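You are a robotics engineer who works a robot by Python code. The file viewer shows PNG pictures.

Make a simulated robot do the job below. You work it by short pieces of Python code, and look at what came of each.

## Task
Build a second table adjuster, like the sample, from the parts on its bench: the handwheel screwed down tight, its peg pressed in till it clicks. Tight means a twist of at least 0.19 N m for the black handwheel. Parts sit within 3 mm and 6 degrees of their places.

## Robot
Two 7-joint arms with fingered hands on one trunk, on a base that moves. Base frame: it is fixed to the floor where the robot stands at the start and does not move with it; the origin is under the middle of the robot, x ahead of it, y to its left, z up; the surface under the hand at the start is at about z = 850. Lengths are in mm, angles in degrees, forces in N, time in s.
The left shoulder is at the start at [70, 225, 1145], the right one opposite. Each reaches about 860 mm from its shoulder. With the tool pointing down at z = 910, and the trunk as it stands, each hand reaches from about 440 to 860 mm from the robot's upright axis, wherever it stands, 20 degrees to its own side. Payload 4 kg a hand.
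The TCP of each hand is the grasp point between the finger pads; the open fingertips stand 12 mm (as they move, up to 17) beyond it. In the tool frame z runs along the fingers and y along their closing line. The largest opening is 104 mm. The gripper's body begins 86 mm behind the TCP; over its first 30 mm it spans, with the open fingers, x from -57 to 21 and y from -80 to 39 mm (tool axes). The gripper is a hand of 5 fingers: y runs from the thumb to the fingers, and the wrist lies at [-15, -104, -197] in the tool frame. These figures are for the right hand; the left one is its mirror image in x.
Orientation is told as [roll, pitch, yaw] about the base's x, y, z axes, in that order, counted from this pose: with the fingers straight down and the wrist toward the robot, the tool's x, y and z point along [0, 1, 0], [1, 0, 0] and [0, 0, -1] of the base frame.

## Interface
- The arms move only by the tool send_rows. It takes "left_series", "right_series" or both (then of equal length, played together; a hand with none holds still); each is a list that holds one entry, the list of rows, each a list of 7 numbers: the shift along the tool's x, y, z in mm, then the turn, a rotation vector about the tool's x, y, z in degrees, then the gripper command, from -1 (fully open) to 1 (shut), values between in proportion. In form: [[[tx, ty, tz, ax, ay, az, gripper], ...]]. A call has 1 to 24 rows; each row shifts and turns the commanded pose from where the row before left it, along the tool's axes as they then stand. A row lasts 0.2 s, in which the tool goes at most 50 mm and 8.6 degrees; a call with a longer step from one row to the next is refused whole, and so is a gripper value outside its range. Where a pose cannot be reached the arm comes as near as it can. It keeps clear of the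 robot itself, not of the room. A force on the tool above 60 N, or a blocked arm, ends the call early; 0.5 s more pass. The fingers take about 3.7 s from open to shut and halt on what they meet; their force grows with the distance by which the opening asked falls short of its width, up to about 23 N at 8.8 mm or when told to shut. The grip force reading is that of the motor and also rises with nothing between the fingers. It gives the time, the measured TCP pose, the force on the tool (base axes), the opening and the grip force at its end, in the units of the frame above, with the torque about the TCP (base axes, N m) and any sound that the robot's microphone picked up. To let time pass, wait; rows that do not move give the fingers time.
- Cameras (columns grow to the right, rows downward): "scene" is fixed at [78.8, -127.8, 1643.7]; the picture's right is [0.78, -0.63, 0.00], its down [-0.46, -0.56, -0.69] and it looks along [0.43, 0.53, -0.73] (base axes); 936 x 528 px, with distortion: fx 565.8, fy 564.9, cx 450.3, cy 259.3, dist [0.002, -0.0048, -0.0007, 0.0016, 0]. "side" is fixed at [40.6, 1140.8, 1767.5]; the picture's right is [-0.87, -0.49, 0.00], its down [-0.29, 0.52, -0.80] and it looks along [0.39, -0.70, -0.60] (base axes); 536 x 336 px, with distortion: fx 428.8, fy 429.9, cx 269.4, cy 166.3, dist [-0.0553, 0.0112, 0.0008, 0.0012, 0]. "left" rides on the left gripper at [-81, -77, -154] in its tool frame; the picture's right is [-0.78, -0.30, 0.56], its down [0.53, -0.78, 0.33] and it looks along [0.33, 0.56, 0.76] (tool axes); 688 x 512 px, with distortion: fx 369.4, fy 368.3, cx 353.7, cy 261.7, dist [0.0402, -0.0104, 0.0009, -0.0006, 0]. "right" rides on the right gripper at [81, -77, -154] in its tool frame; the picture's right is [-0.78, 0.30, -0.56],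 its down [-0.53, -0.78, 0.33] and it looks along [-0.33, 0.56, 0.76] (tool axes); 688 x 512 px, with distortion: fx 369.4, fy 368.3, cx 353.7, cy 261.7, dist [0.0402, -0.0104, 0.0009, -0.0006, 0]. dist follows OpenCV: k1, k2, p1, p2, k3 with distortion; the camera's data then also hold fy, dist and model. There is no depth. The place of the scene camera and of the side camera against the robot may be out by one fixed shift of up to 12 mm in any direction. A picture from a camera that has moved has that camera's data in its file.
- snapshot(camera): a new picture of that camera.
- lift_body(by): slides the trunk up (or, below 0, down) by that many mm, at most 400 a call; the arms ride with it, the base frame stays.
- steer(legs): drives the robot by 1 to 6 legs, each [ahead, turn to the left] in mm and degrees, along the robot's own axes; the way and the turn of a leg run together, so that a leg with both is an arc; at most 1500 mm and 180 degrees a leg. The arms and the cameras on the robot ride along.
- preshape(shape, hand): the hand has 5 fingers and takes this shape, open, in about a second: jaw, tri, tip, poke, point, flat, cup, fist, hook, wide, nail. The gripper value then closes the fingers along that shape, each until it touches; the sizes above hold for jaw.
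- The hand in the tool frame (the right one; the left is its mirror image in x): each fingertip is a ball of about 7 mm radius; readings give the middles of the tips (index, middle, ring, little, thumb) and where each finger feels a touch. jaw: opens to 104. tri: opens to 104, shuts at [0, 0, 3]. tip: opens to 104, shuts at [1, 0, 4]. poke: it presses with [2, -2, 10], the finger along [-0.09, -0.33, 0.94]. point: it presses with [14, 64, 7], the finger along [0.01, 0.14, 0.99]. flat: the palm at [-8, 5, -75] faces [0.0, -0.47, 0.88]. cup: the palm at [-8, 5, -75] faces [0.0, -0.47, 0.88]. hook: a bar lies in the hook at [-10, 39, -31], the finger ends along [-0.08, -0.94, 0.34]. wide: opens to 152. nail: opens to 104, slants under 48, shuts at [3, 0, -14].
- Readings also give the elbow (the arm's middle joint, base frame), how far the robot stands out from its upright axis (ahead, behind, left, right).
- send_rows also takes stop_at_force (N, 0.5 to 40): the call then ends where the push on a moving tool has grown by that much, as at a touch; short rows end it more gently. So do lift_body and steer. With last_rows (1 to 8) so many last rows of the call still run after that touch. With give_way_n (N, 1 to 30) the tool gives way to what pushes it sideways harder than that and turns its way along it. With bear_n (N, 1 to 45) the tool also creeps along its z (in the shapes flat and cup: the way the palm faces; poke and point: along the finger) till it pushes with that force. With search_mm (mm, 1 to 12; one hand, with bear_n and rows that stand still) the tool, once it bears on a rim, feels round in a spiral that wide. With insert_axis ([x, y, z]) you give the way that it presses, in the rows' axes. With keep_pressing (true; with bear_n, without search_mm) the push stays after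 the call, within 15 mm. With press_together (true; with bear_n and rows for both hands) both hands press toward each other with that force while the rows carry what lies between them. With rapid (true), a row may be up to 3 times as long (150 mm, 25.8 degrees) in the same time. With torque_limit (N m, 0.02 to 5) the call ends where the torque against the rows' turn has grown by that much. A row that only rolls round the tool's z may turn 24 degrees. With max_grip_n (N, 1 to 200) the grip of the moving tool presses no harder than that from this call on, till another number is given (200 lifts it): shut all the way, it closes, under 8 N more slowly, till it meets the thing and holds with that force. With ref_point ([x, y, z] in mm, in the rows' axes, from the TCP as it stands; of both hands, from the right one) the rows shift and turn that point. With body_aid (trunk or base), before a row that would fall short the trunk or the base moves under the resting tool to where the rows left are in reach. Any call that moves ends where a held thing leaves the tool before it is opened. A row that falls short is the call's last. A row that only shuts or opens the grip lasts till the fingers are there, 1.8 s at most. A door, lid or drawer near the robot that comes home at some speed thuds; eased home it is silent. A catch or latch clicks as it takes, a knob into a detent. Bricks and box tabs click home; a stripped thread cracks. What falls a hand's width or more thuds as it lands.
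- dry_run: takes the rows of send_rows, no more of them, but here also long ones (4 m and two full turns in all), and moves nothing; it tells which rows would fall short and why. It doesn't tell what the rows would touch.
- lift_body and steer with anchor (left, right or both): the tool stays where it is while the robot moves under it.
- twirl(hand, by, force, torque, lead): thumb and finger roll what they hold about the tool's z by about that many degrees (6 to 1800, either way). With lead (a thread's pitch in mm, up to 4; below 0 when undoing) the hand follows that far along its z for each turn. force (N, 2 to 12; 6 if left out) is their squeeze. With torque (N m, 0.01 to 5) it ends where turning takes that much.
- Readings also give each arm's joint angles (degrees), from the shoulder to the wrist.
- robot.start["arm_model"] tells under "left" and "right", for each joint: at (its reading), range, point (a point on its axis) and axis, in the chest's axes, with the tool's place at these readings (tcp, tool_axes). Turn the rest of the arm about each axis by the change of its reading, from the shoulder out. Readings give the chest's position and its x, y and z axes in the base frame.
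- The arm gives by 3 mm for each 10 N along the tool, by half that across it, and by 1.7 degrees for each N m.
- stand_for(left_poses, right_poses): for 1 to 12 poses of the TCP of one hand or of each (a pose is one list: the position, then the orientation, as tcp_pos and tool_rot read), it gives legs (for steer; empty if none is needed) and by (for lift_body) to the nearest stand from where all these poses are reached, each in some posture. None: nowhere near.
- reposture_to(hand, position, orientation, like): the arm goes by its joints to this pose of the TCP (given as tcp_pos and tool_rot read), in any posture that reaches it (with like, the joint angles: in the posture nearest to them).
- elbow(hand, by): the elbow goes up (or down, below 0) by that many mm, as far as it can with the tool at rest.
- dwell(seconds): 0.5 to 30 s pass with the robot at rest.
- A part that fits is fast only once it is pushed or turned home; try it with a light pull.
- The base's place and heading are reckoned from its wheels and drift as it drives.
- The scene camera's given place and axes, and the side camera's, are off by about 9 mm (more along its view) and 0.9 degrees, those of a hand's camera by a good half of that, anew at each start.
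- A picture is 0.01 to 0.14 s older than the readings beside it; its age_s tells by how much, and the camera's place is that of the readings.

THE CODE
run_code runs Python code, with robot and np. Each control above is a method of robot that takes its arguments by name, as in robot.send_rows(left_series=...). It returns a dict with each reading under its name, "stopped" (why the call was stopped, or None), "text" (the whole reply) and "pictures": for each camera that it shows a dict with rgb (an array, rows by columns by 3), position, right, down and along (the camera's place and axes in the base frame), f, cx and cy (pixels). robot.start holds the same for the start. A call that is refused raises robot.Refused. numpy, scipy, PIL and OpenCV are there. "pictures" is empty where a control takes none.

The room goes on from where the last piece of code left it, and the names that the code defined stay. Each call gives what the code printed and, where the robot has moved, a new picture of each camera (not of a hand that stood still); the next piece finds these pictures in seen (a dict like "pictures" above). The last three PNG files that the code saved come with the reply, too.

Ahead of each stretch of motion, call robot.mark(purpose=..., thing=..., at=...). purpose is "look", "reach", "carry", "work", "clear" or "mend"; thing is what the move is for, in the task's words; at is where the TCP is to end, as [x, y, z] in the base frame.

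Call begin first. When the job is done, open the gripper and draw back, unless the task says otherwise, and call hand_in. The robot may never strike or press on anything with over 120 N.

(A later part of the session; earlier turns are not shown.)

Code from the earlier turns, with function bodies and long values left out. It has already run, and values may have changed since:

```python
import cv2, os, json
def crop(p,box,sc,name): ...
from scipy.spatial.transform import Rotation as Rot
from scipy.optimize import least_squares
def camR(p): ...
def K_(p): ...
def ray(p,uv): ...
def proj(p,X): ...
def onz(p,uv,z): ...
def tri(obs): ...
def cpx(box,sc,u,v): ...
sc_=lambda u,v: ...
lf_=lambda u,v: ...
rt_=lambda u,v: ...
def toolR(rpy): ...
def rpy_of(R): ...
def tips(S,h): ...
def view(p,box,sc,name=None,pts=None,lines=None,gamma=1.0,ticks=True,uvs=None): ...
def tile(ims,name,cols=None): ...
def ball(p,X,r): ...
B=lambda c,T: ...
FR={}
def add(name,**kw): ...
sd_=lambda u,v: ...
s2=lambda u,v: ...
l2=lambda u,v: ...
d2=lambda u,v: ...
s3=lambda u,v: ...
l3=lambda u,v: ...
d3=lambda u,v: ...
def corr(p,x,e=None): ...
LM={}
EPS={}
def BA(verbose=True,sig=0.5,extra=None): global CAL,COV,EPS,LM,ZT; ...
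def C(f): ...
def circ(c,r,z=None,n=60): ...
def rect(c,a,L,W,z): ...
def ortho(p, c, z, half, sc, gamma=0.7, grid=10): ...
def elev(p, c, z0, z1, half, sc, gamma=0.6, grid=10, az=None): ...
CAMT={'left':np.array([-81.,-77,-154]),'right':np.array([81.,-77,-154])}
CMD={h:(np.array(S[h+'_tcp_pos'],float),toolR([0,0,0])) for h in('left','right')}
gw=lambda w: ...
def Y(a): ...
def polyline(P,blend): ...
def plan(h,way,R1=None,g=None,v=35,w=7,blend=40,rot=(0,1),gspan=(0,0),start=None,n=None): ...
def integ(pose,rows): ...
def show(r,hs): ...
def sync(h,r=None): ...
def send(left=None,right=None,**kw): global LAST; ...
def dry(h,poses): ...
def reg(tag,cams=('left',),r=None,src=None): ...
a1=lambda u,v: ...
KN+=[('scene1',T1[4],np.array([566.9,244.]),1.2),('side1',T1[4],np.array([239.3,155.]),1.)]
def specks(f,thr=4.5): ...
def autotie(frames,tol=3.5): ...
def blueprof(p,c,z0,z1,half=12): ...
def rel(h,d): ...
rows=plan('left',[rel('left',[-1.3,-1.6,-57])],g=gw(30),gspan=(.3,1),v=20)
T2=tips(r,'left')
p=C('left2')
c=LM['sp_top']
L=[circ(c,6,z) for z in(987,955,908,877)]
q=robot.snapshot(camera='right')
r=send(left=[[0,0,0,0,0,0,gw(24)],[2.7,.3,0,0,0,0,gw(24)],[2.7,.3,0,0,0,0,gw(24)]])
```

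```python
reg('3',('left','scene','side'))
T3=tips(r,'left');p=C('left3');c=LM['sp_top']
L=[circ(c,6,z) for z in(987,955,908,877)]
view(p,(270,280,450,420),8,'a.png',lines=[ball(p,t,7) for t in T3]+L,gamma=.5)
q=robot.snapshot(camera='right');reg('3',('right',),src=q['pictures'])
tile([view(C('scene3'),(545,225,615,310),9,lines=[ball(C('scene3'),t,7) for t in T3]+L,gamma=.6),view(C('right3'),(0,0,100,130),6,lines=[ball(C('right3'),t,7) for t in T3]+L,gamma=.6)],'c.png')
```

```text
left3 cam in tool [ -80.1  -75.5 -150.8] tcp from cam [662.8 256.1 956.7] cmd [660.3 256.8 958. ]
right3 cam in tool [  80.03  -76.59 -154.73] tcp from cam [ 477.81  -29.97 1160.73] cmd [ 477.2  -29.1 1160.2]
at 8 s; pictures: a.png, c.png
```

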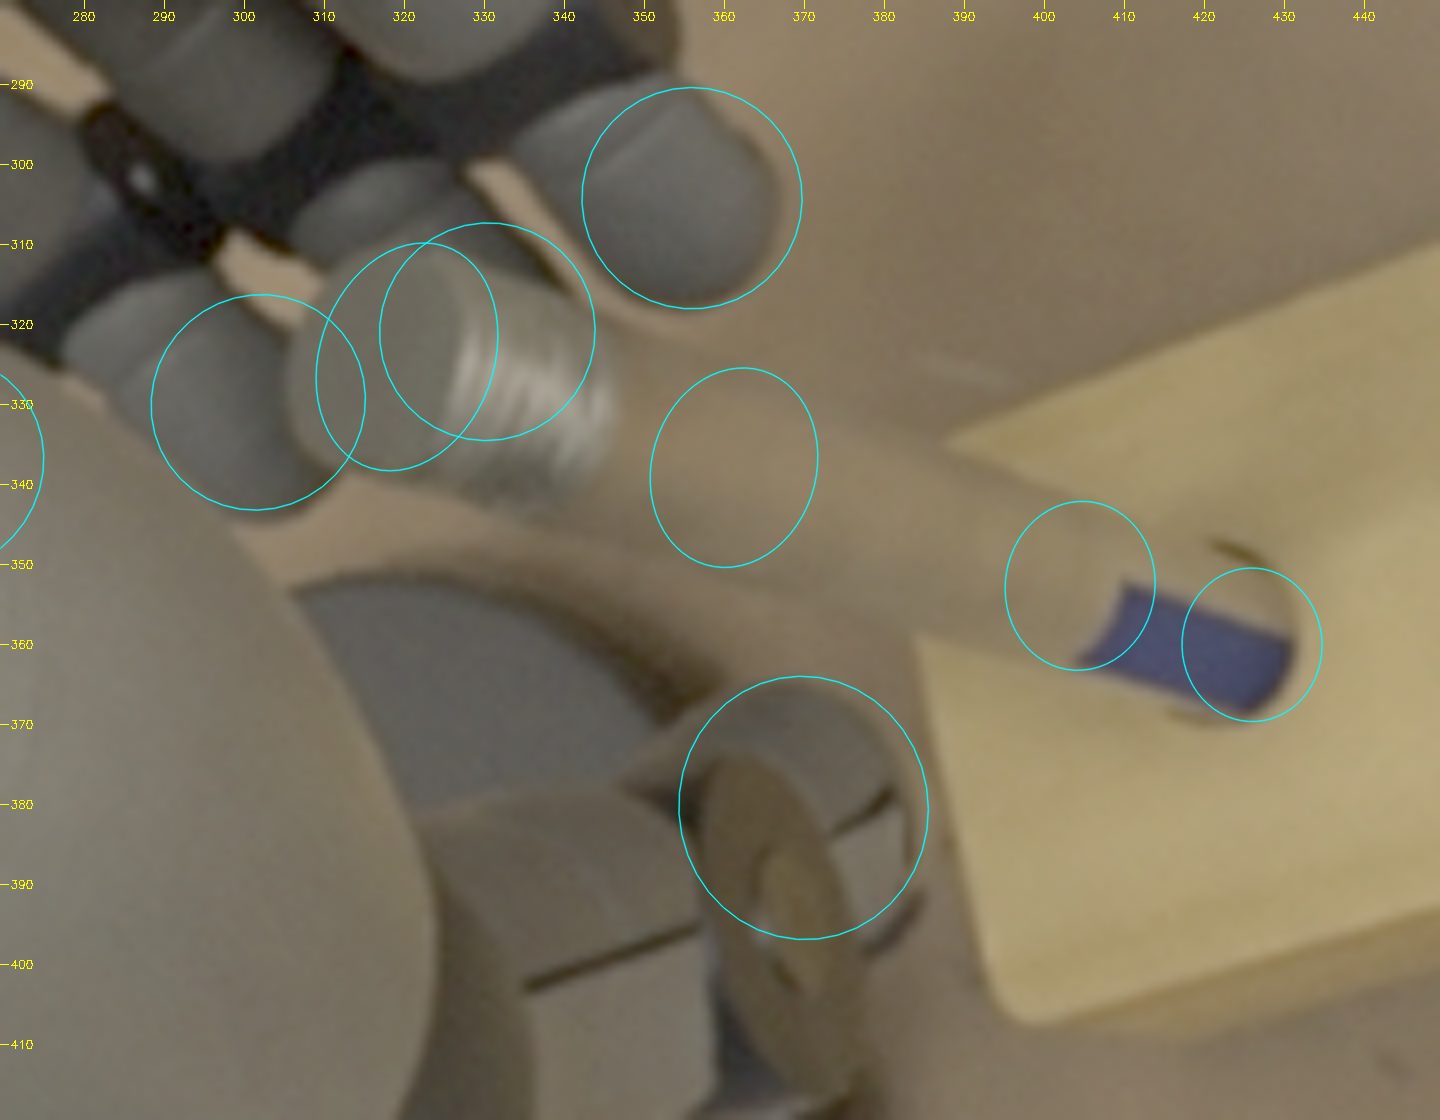

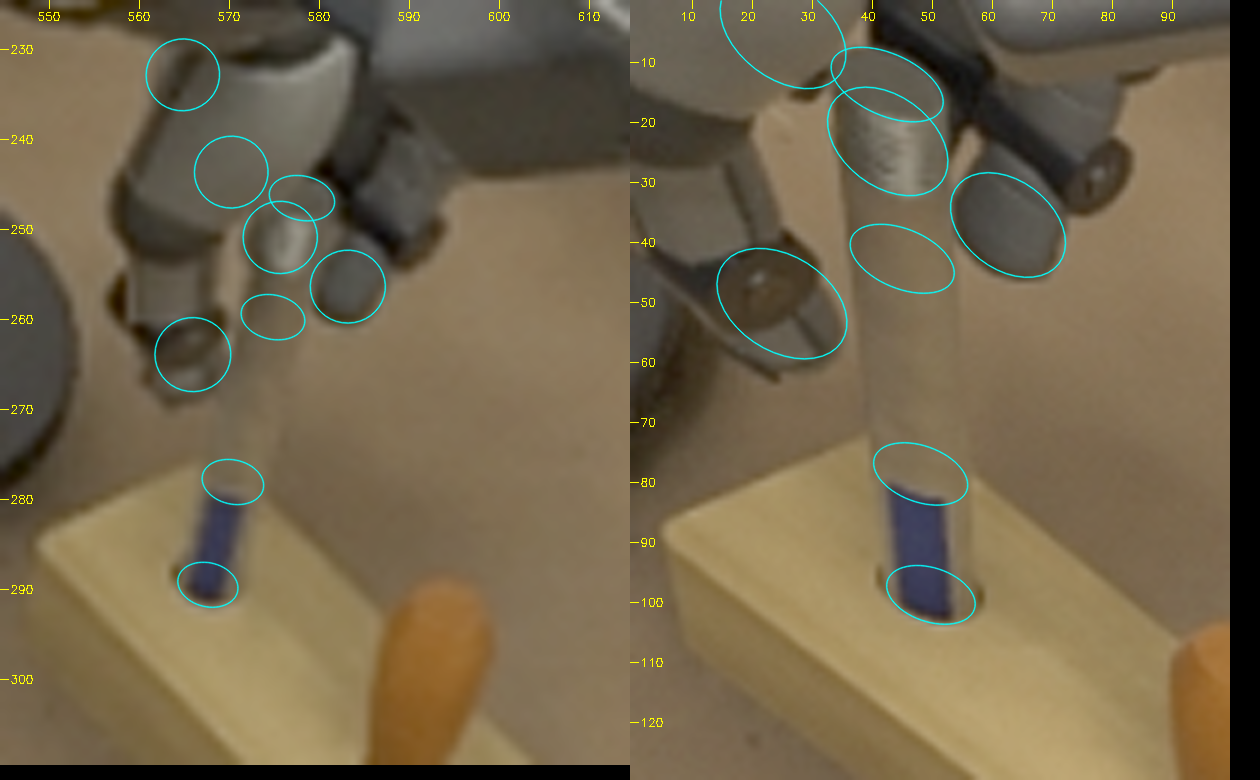

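```python
CMD['left']=(CMD['left'][0]+[1.6,-.9,.7],CMD['left'][1])
robot.mark(purpose='reach',thing='spindle',at=[662,256,958])
r=send(left=[[0,0,0,0,0,0,1.]],max_grip_n=14)
```

```text
left tcp [661.5, 255.0, 960.0] [0.0, 0.0, 0.0] cmd [661.9 255.9 958.7] [0. 0. 0.] F [0.6, 0.8, -0.2] T [-0.02, -0.05, 0.01] open 3.4 gf 13.5
   clock: 10.0
   left_mean force: [0.15, 0.06, 0.12]
   left_fingertips: [[-7.2, 11.2, 5.6], [11.2, 2.7, 2.5], [27.1, 3.2, 1.5], [41.7, 4.8, -12.0], [1.4, -8.9, 1.8]]
   left_touch: [[-5.2, 6.5, 5.6], -, -, -, [-0.2, -3.6, 2.5]]
   left_joint angles: [-56.6, 144.3, 38.4, 87.8, 87.9, -36.2, 54.7]
   left joints allow a turn about the tool's z of: [60.0, -30.0]
   trunk travel left (down, up): [-640.0, 300.0]
at 10 s; pictures: scene, left, side
```

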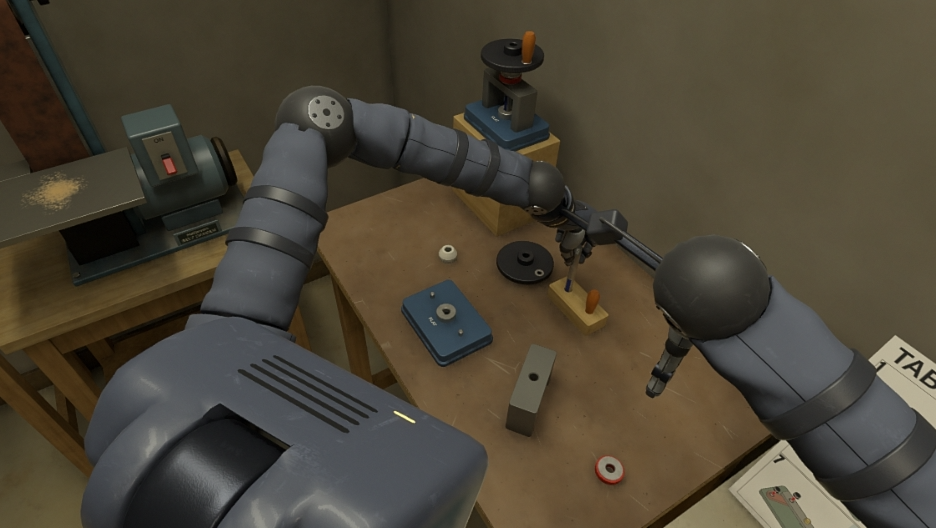

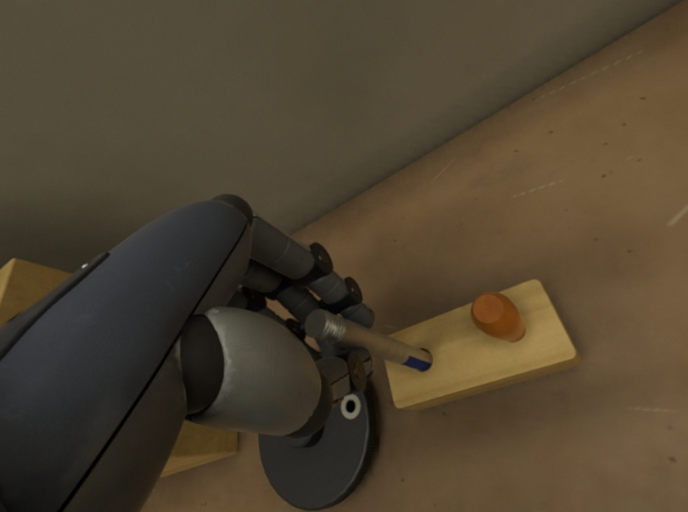

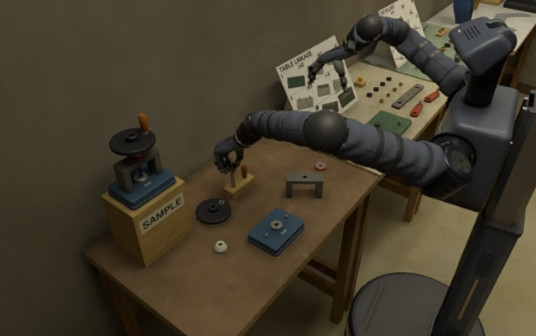

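```python
reg('4',('left','scene','side'))
T4=tips(r,'left');p=C('left4');c=LM['sp_top']
view(p,(270,280,450,420),8,'a.png',lines=L,gamma=.5)
q=robot.snapshot(camera='right');reg('4',('right',),src=q['pictures'])
tile([view(C('scene4'),(545,225,615,310),9,lines=L,gamma=.6),view(C('right4'),(0,0,100,130),6,lines=L,gamma=.6)],'c.png')
```

```text
left4 cam in tool [ -80.   -75.7 -150.7] tcp from cam [662.8 256.  956.7] cmd [661.9 255.9 958.7]
right4 cam in tool [  80.03  -76.49 -154.73] tcp from cam [ 477.91  -30.07 1160.73] cmd [ 477.2  -29.1 1160.2]
at 10 s; pictures: a.png, c.png
```

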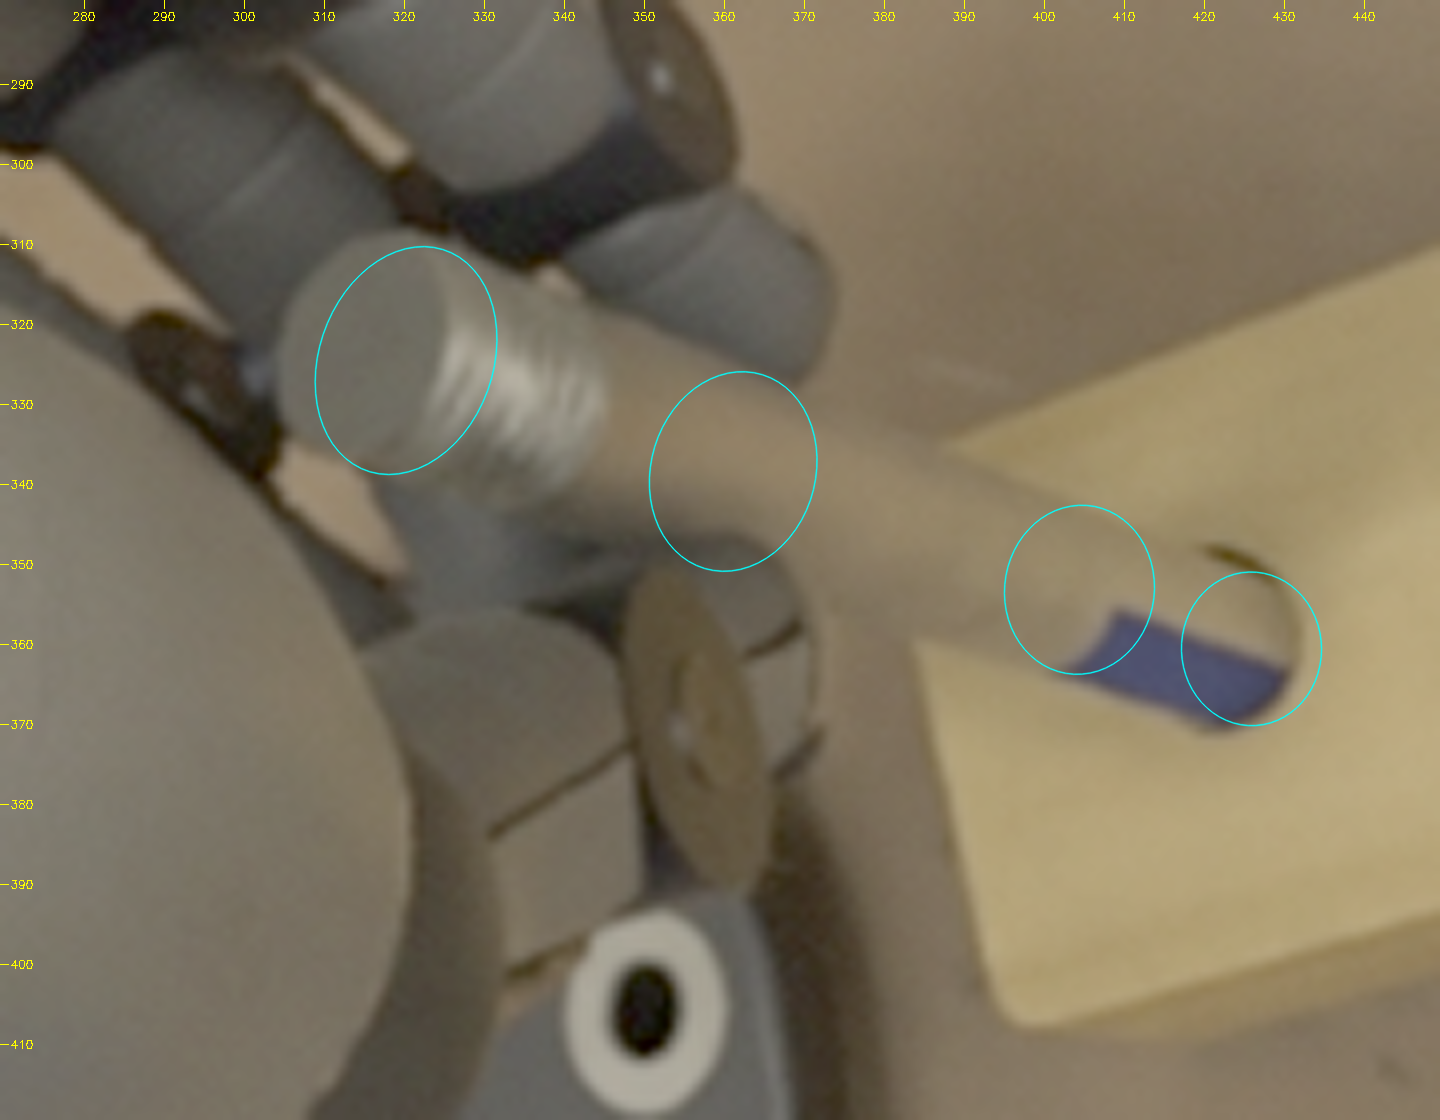

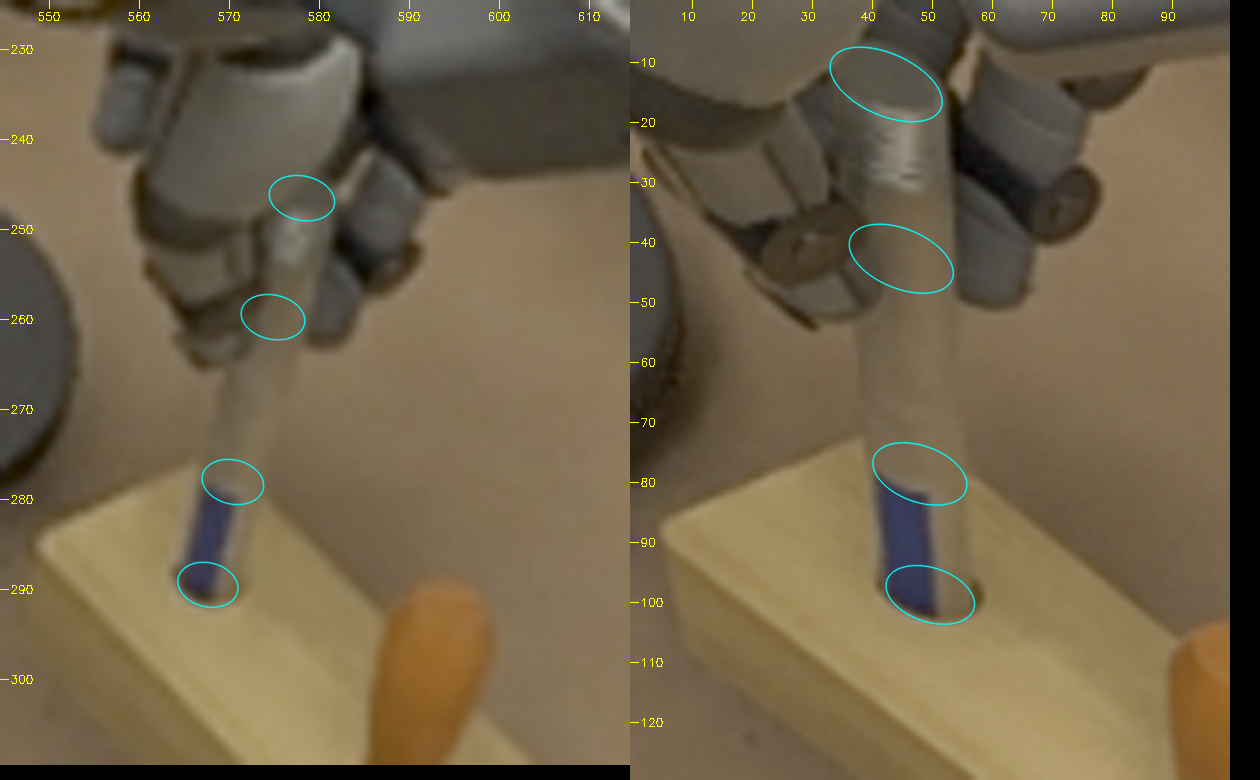

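```python
robot.mark(purpose='carry',thing='spindle',at=[454,348,972])
r=send(left=plan('left',[rel('left',[0,0,50])],v=12))
```

```text
left tcp [661.6, 257.4, 1009.3] [0.0, 0.0, 0.0] cmd [ 661.9  255.9 1008.7] [0. 0. 0.] F [-0.1, 0.2, -1.0] T [-0.04, 0.0, -0.03] open 1.6 gf 14.3
   clock: 11.7
   left_fingertips: [[-4.8, 12.5, 5.2], [11.6, 1.3, 2.2], [26.6, 2.4, 1.1], [42.7, 3.3, -12.2], [0.0, -9.1, 1.7]]
   left_touch: [[-3.5, 7.5, 4.1], -, -, -, [-0.6, -3.8, 3.7]]
   left_joint angles: [-52.3, 143.4, 40.9, 86.7, 94.5, -41.5, 47.8]
   left joints allow a turn about the tool's z of: [70.0, -40.0]
   trunk travel left (down, up): [-640.0, 300.0]
at 12 s; pictures: scene, left, side
```

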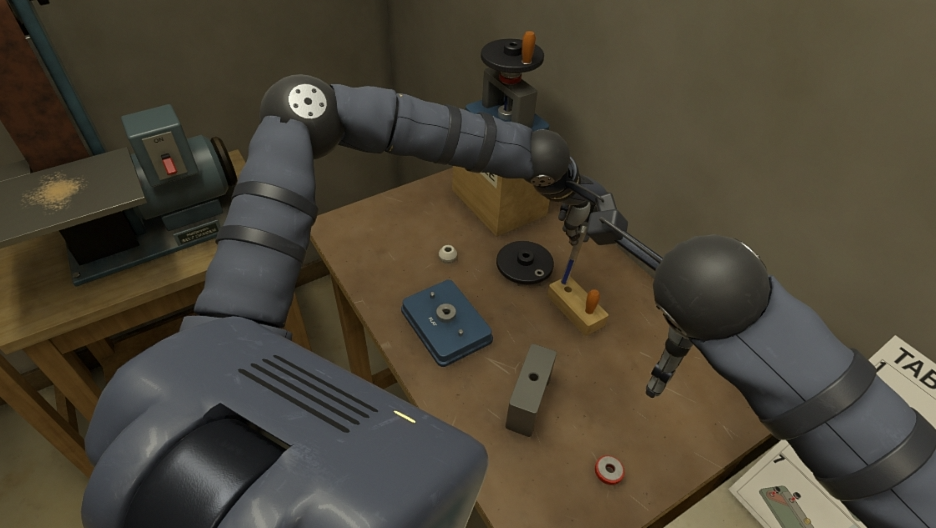

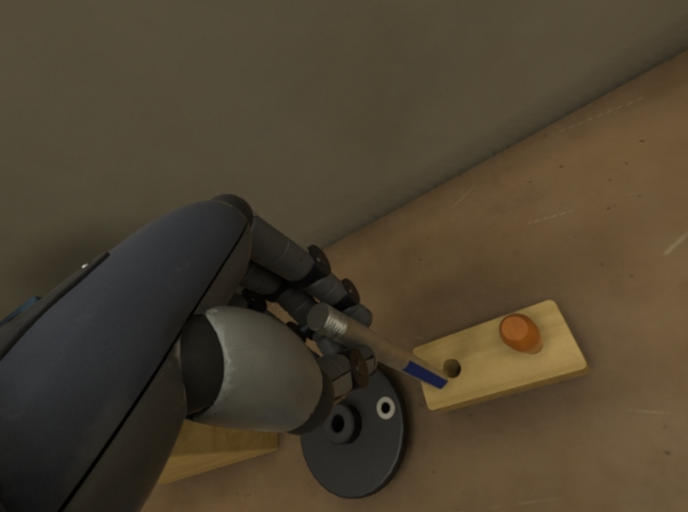

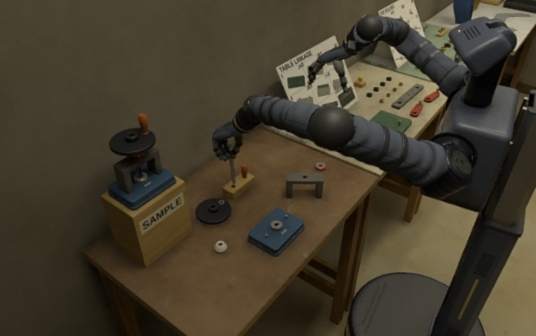

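```python
reg('5',('left','scene','side'))
q=robot.snapshot(camera='right');reg('5',('right',),src=q['pictures'])
c=LM['sp_top']
tile([elev(C(f),c,870,1050,16,7,.6,grid=5) for f in('scene5','side5','right5','left5')],'a.png')
view(C('left5'),(270,280,450,420),8,'b.png',gamma=.5)
for f in('scene5','side5','right5','left5'):
    d=C(f)['position']-c;print(f,np.degrees(np.arctan2(d[1],d[0]))%360)
```

```text
left5 cam in tool [ -81.9  -76.8 -153.4] tcp from cam [ 661.8  256.5 1008.7] cmd [ 661.9  255.9 1008.7]
right5 cam in tool [  80.03  -76.59 -154.63] tcp from cam [ 478.01  -29.97 1160.63] cmd [ 477.2  -29.1 1160.2]
scene5 212.8554768662296
side5 125.18536922227557
right5 217.48673751622772
left5 226.68758688775256
at 12 s; pictures: a.png, b.png
```

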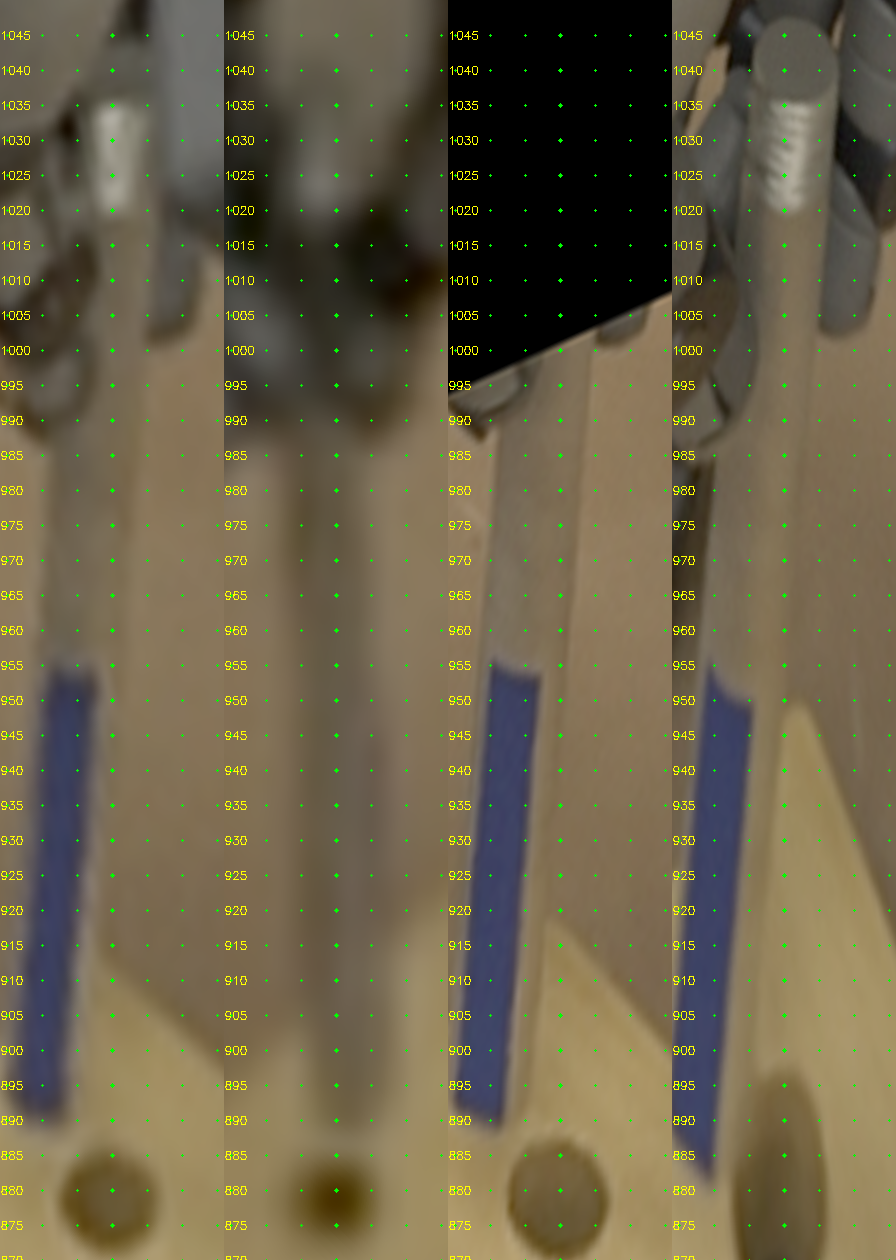

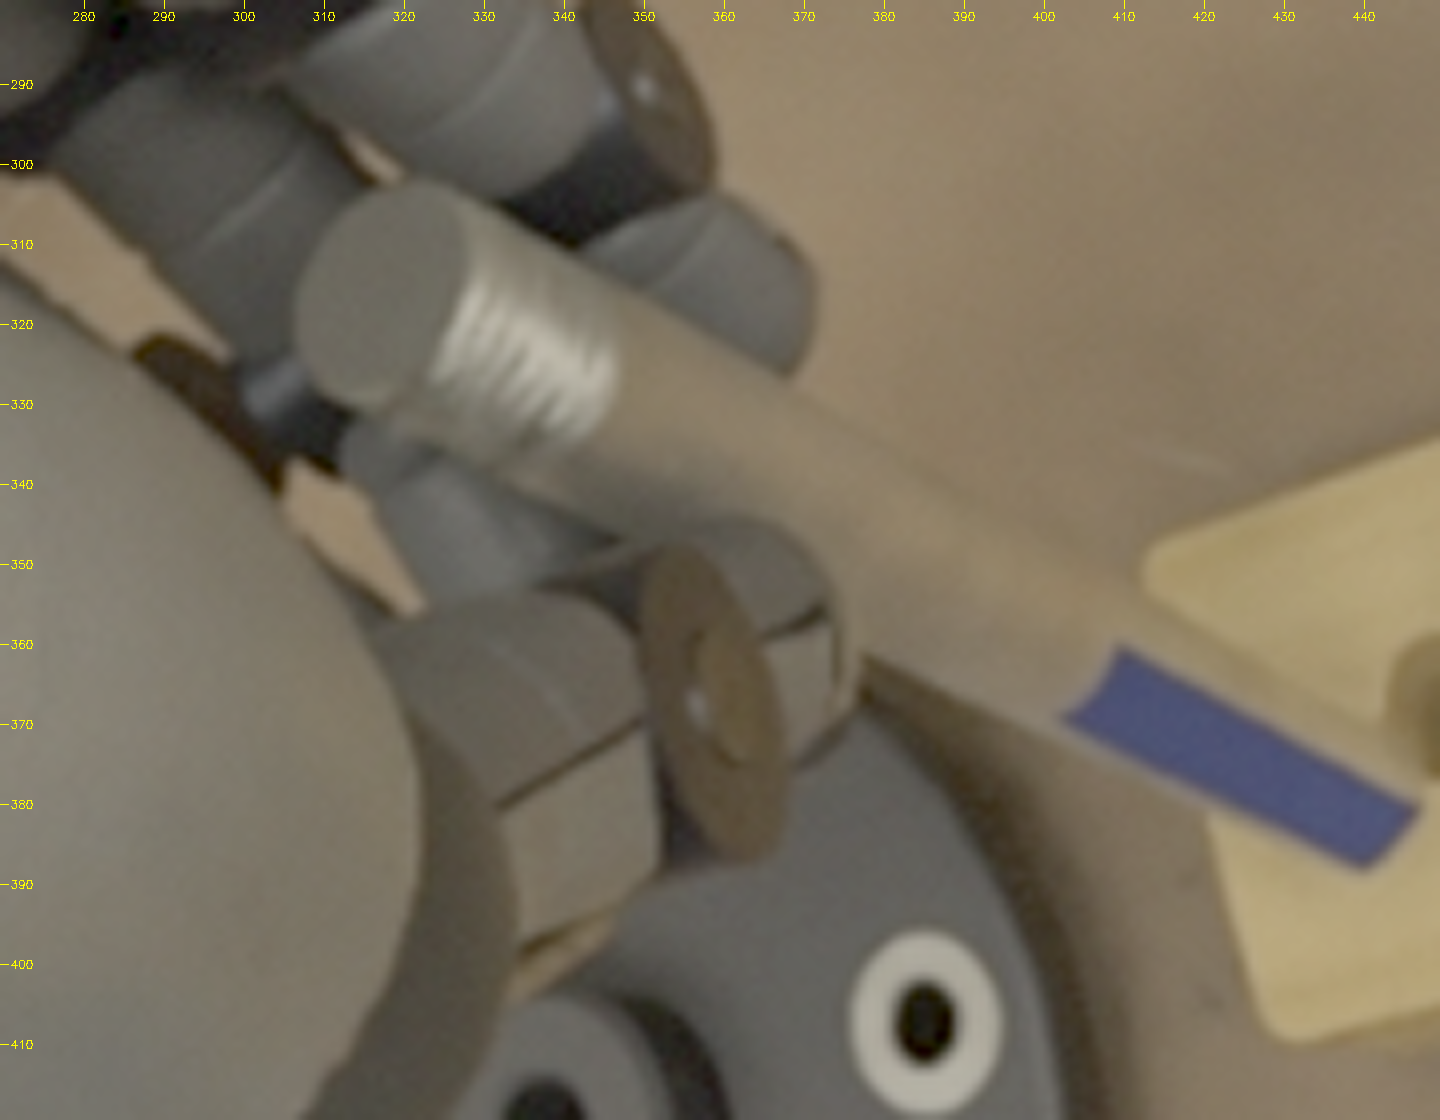

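```python
CAMT['left']=np.array([-80.9,-76.6,-152.1])
RC={'left':Rot.from_matrix([toolR([0,0,0]).T@camR(FR['left%d'%i][1]) for i in(0,1,2,3,5)]).mean().as_matrix()}
print([np.degrees(Rot.from_matrix(RC['left'].T@toolR([0,0,0]).T@camR(FR['left%d'%i][1])).as_rotvec()) for i in(0,1,2,3,5)])
RC['right']=np.diag([-1,1,1.])@RC['left']@np.diag([-1,1,1.])
POSE={}
def setpose(f,pose):
    h,p=FR[f];q=dict(p);q.setdefault('raw',(p['position'],camR(p)));POSE[f]=pose
    q['position']=pose[0]+pose[1]@CAMT[h];q['right'],q['down'],q['along']=(pose[1]@RC[h]).T;FR[f]=(h,q)
off=np.array([1.35,-.55,.85])
CMD['left']=(CMD['left'][0]-[1.6,-.9,.7]+off,CMD['left'][1])
for i,c in enumerate([[415.9,427.6,1174.2],[661,253,1015],[659.7,251.4,958],[660.3,256.8,958],[660.3,256.8,958],[660.3,256.8,1008]]): setpose('left%d'%i,(np.array(c)+off,Y(0)))
W=lambda f,t:POSE[f][0]+POSE[f][1]@np.array(t,float)
to=[[-6,58.3,3],[11,59.2,4],[28,59.5,.4],None,[0,-59.5,2.2]];t1=[[-6,29.5,4.4],[10.7,29.5,4.3],[26.8,30.5,0],None,[0,-30.4,3.2]]
KN=[k for k in KN if k[0]=='right0' or (k[0]=='scene0' and k[2][0]>600)]
for i,uv in zip((0,1,2),[(333.3,246.3),(312,262.5),(287,273)]): KN.append(('left0',W('left0',to[i]),np.array(uv),2.))
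for i,uv in zip((0,1,2),[(386,210),(285,277),(165,325)]): KN.append(('left1',W('left1',t1[i]),a1(*uv),2.))
i3=W('left3',[-6,19,4.7])
KN+=[('scene0',W('left0',to[0]),np.array([425.3,149.]),1.),('side0',W('left0',to[4]),np.array([298.3,171.]),1.2),('side1',W('left1',t1[4]),np.array([239.3,155.]),1.2),
     ('left3',i3,np.array([353.9,303.7]),1.5),('scene3',i3,np.array([582.9,256.6]),.6),('right3',i3,np.array([62.3,37.2]),1.)]
a5=lambda u,v:cpx((270,280),8,u,v)
add('peghole',left2=a5(598,1034),left4=a5(645,1008),left5=a5(924,1022));add('sp_top',left3=a5(380,357))
TF=['left0','right0','scene0','left1','left2','left3','left5','right3']
BA(False);autotie(TF);BA(False);print(EPS)
for k in('socket','dowL','dowR','sp_top','br_hole'):print(k,LM[k])
def unelev(p,c,z1,half,sc,u,v):
    d=np.array(c[:2])-p['position'][:2];d/=np.linalg.norm(d);rr=np.array([d[1],-d[0]]);a=(u+.5)/sc-half
    return proj(p,[c[0]+rr[0]*a,c[1]+rr[1]*a,z1-(v+.5)/sc])[0]
tile([view(C('right5'),(15,20,75,105),10,gamma=.6),view(C('scene5'),(555,220,595,295),11,gamma=.6),view(C('side5'),(220,140,250,195),15,gamma=.6)],'a.png')
```

```text
[array([ 0.01,  0.02, -0.  ]), array([ 0.01, -0.01,  0.03]), array([0.04, 0.01, 0.03]), array([ 0.01, -0.06, -0.01]), array([-0.07,  0.04, -0.04])]
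cost 35.31783738753603 n 240 ZT 850.9308712287249 1.3370056582209457
scene [ -4.67   0.35 -11.13   0.5    0.25  -0.36] [2.18 2.33 1.53 0.14 0.13 0.11]
side [ 2.07  0.13 10.53  0.02  0.41 -0.06] [4.6  4.24 3.79 0.19 0.2  0.2 ]
left [-0.96 -3.51  7.03  0.16  0.41 -0.35] [0.63 0.61 1.2  0.13 0.13 0.12]
right [ 0.78  7.68 -1.42 -0.5   0.56  0.3 ] [1.09 1.09 1.29 0.15 0.16 0.12]
ties 84 {'left0': 19, 'right0': 59, 'scene0': 24, 'left1': 30, 'left2': 23, 'left3': 24, 'left5': 32, 'right3': 59}
cost 95.90457022868074 n 510 ZT 850.4507387826319 1.2140874088240343
scene [ -4.06   0.76 -11.18   0.52   0.21  -0.37] [2.08 2.24 1.44 0.13 0.12 0.1 ]
side [ 2.63 -0.36  9.65 -0.01  0.38 -0.07] [4.6  4.22 3.62 0.19 0.2  0.2 ]
left [-0.69 -3.83  6.88  0.1   0.36 -0.34] [0.54 0.54 1.16 0.12 0.11 0.11]
right [ 1.13  7.89 -0.95 -0.46  0.47  0.32] [0.99 0.99 1.17 0.13 0.14 0.12]
{'right0': array([-0.03,  0.05,  0.04, -0.01,  0.01, -0.  ]), 'left0': array([-0.18, -0.03,  0.05,  0.04,  0.  , -0.02]), 'left1': array([-0.28,  0.14,  0.41, -0.01, -0.02,  0.01]), 'left2': array([ 0.38, -0.5 ,  0.25,  0.02,  0.02, -0.01]), 'left3': array([ 0.28,  0.02, -0.57, -0.01,  0.04, -0.  ]), 'right3': array([ 0.05,  0.03, -0.05, -0.  ,  0.  ,  0.01]), 'left4': array([ 0.19, -0.  ,  0.  ,  0.  ,  0.02, -0.01]), 'left5': array([-0.41,  0.28, -0.09, -0.04, -0.05,  0.01])}
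socket [453.47 344.76 889.49]
dowL [460.52 392.77 887.44]
dowR [446.97 297.5  887.43]
sp_top [661.39 252.2  989.29]
br_hole [460.82 144.54 922.78]
at 12 s; pictures: a.png
```

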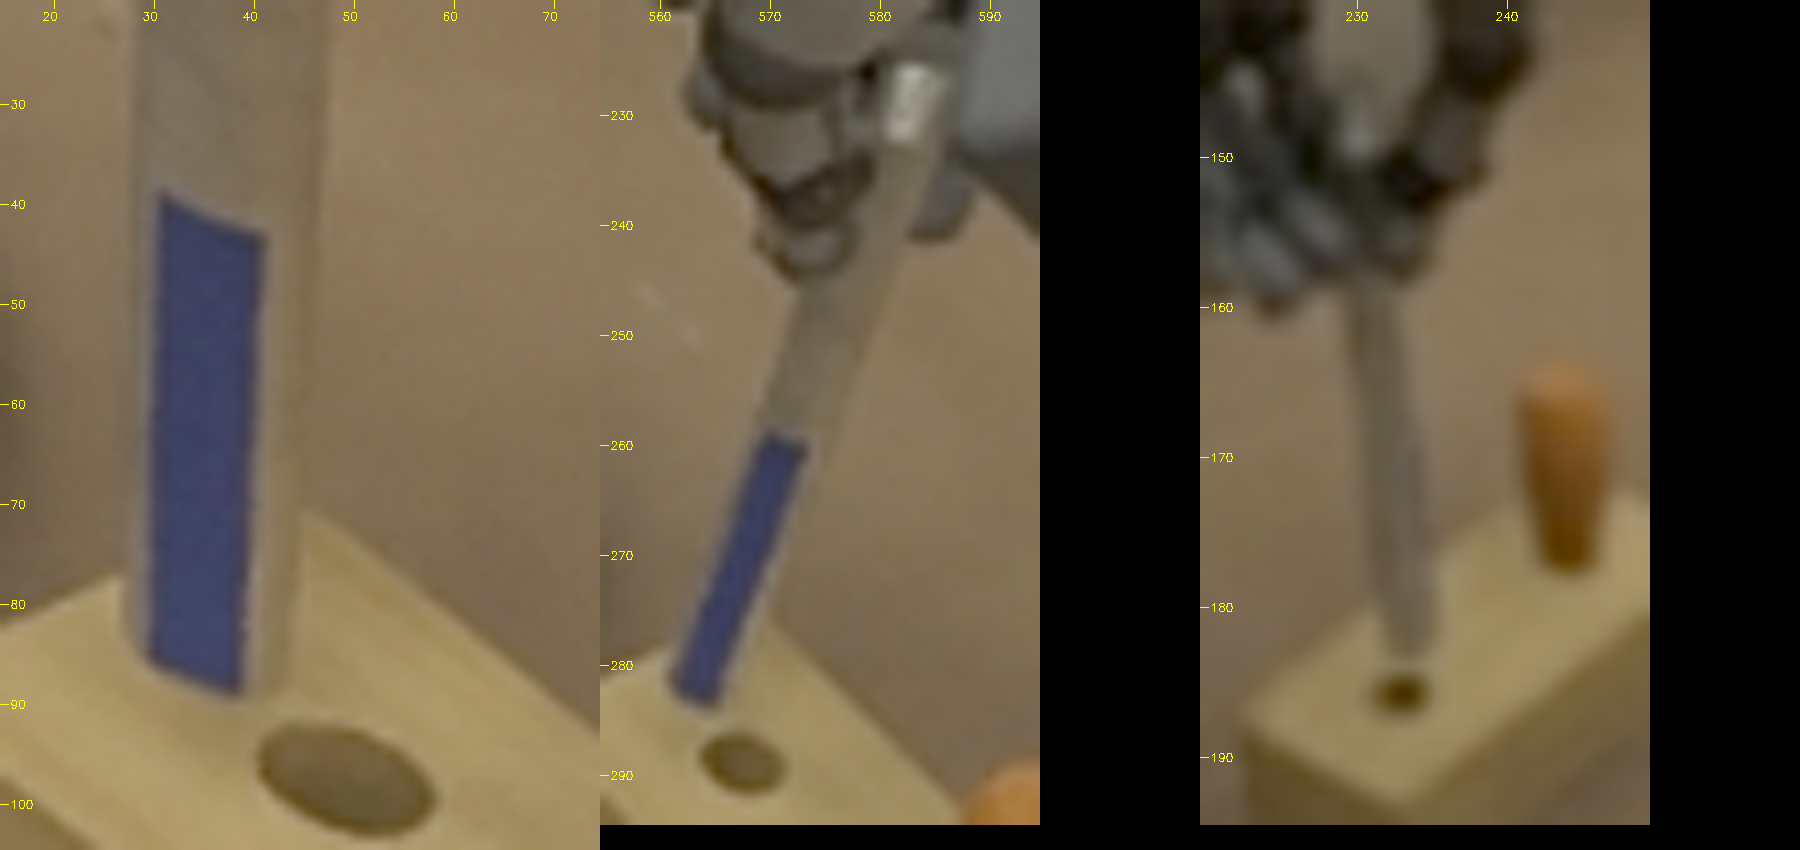

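```python
r5=lambda u,v:cpx((15,20),10,u,v);s5=lambda u,v:cpx((555,220),11,u-600,v);d5=lambda u,v:cpx((220,140),15,u-1200,v)
add('blkhole',right0=r5(347,780),scene0=s5(742,764),side0=d5(1402,693))
def linedist(p,A,Bp,uv):
    o,d=ray(p,uv);n=np.cross(d,Bp-A);n/=np.linalg.norm(n);return (o-A)@n
def fitrod(x0,corners,tops,edges,axis,fixL=None):
    # x: bottom centre(3), rotvec deg(3) (rod x = flat normal, z up), length, blue length
    def mod(x):
        R=Rot.from_rotvec(np.radians(np.r_[x[3:5],0])).as_matrix()@Rot.from_euler('z',x[5],degrees=True).as_matrix()
        return R,x[:3],x[:3]+R[:,2]*x[6],x[:3]+np.array([[4.8,-3.7,x[7]],[4.8,3.7,x[7]],[4.8,-3.7,0],[4.8,3.7,0]])@R.T
    def res(x):
        R,b,t,c=mod(x);o=[]
        for f,uvs in corners:
            e=proj(C(f),c)-np.array(uvs);o+=list(e.ravel()/.4)
        for f,uv in tops:o+=list((proj(C(f),t)[0]-uv)/.4)
        for f,uv in edges:o.append((abs(linedist(C(f),b,t,uv))-6)/.25)
        for f,uv in axis:o.append(linedist(C(f),b,t,uv)/.6)
        if fixL: o+=[(x[6]-fixL[0])/.2,(x[7]-fixL[1])/.2]
        return np.array(o)
    s=least_squares(res,x0,loss='soft_l1');print(s.x,np.sqrt(np.diag(np.linalg.inv(s.jac.T@s.jac))),s.fun.round(1));return s.x,mod(s.x)
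LC=[a5(1060,717),a5(1121,644),a5(1366,872),a5(1422,808)]
x,(Rr,b,t,cc)=fitrod([655,258,898,0,4,202,142,62],
 [('left5',LC),('right5',[r5(160,188),r5(268,233),r5(146,660),r5(244,699)]),('scene5',[s5(763,428),s5(810,442),s5(666,694),s5(712,714)])],
 [('left5',a5(386,291))],
 [('right5',r5(135,20)),('right5',r5(329,20)),('right5',r5(123,610)),('right5',r5(296,560)),('left5',a5(600,265)),('left5',a5(780,371)),('left5',a5(900,668)),('left5',a5(400,427))],
 [('side5',d5(1372,320)),('side5',d5(1407,620))])
pt,Rt=POSE['left5'];print('in tool: bottom',Rt.T@(b-pt),'top',Rt.T@(t-pt),'axis',Rt.T@Rr[:,2],'normal',Rt.T@Rr[:,0])
```

```text
[653.65 259.4  900.29   3.1    4.63 204.27 139.64  61.25] [0.33 0.34 0.81 0.44 0.51 1.79 1.91 1.12] [-2.6  1.7 -0.9 -0.7 -0.5  1.1 -0.8  0.3  0.3  0.6  0.7  1.   0.1  1.2 -0.   0.4  0.4 -0.2 -0.   0.8  0.6 -0.5 -0.1 -1.   0.1 -0.2  1.8 -0.5  1.2  0.5  3.2
  3.4  0.8  0.1 -2.1 -0.4]
in tool: bottom [  3.15  -8.   108.56] top [ -4.41   3.25 -30.42] axis [-0.05  0.08 -1.  ] normal [-0.41 -0.91 -0.05]
at 12 s; pictures: none, as the robot has not moved
```

```python
ROD=(Rt.T@(b-pt),Rt.T@Rr)
Rz=lambda a:Rot.from_euler('z',a,degrees=True).as_matrix()
def hand_for(inhand,pos,Robj):
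    R=Robj@inhand[1].T;return np.array(pos,float)-R@inhand[0],R
SOCK=LM['socket']+[.2,.3,0]
ph,Rh=hand_for(ROD,SOCK+[0,0,10],Rz(172));print(ph,rpy_of(Rh))
rows=plan('left',[rel('left',[-30,12,14]),ph+[0,0,16],ph],Rh,v=30,w=5,blend=[25,25],rot=(0,.9))
r=send(left=rows)
```

```text
[ 454.47  347.8  1008.35] [ -3.11  -4.62 -32.14]
left tcp [453.3, 347.6, 1007.8] [-3.1, -4.7, -32.1] cmd [ 454.47  347.8  1008.35] [ -3.11  -4.62 -32.14] F [0.5, 0.0, -0.1] T [0.03, 0.02, -0.02] open 0.7 gf 14.2
   clock: 14.2
   left_fingertips: [[-7.5, 11.2, 4.9], [11.6, 1.3, 2.2], [26.6, 2.4, 1.1], [42.7, 3.3, -12.2], [0.7, -9.4, 2.8]]
   left_touch: [[-6.3, 6.9, 4.9], -, -, -, [-0.6, -4.4, 3.1]]
   left_joint angles: [-27.5, 88.4, 38.2, 117.9, 100.3, -58.9, -5.1]
   left joints allow a turn about the tool's z of: [170.0, -180.0]
   trunk travel left (down, up): [-640.0, 300.0]
at 14 s; pictures: scene, left, side
```

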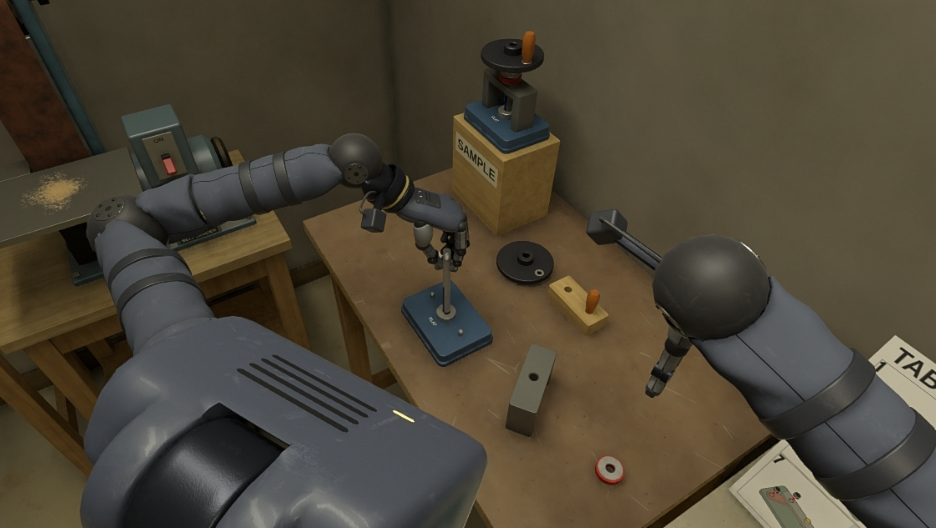

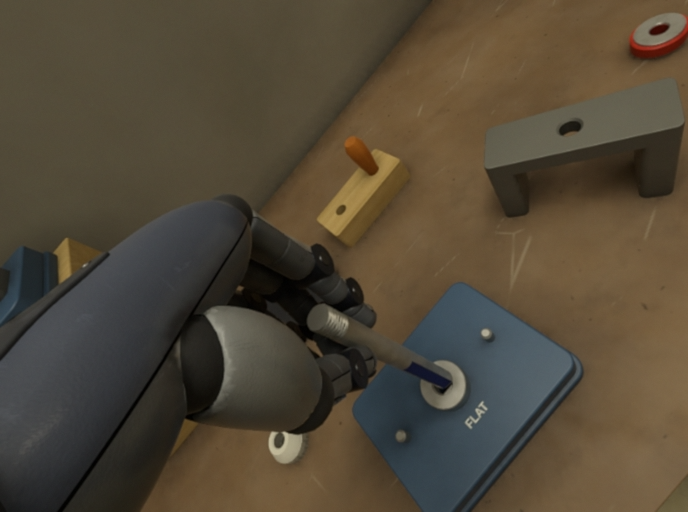

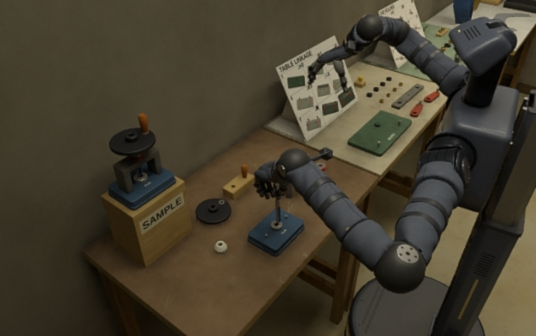

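```python
def regall(tag,hands=('left',)):
    reg(tag,tuple(hands)+('scene','side'))
    for h in hands:
        if h in FUSED: setpose(h+tag,CMD[h])
FUSED={'left'}
regall('6')
view(C('left6'),(385,315,505,450),9,'a.png',gamma=.6,pts=[LM[k] for k in('socket','dowL','dowR')])
def near(f,keys,h=14,sc=12,name='b.png',cols=4,gamma=.6):
    ims=[];bx={}
    for k in keys:
        uv=proj(C(f),LM[k])[0];b=np.round([uv[0]-h,uv[1]-h,uv[0]+h,uv[1]+h]).astype(int);b[:2]=np.maximum(b[:2],0);bx[k]=b
        o=np.zeros((2*h*sc,2*h*sc,3),np.uint8);i=view(C(f),b,sc,pts=[LM[k]],gamma=gamma,ticks=False);o[:i.shape[0],:i.shape[1]]=i;cv2.putText(o,k,(5,15),0,.5,(255,255,0));ims.append(o)
    tile(ims,name,cols)
    def put(**kw):
        for k,(u,v) in kw.items():
            i=keys.index(k);add(k,**{f:cpx(bx[k],sc,u-(i%cols)*2*h*sc,v-(i//cols)*2*h*sc)})
    return put
BA(False)
put=near('left6',['br_hole','bear','blkhole','peg_top','cone_top','blk1','blk2','blk3'])
tile([elev(C(f),SOCK,865,1050,22,6.5,.6,grid=5) for f in('scene6','side6','left6')],'c.png')
for f in('scene6','side6','left6'):
    d=C(f)['position']-SOCK;print(f,np.degrees(np.arctan2(d[1],d[0]))%360)
```

```text
left6 cam in tool [ -80.02  -76.13 -152.06] tcp from cam [ 454.17  348.09 1007.75] cmd [ 454.47  347.8  1008.35]
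cost 96.01757183502654 n 513 ZT 850.4414687517683 1.2101643048143849
scene [ -4.11   0.79 -11.2    0.52   0.21  -0.37] [2.07 2.24 1.43 0.13 0.12 0.1 ]
side [ 2.48 -0.56  9.7  -0.02  0.39 -0.07] [4.56 4.18 3.61 0.19 0.2  0.2 ]
left [-0.69 -3.83  6.89  0.1   0.36 -0.34] [0.54 0.54 1.16 0.12 0.11 0.11]
right [ 1.13  7.89 -0.96 -0.46  0.48  0.31] [0.99 0.99 1.17 0.13 0.14 0.11]
scene6 231.1989786876346
side6 117.5762497685466
left6 187.85679190007122
at 14 s; pictures: a.png, b.png, c.png
```

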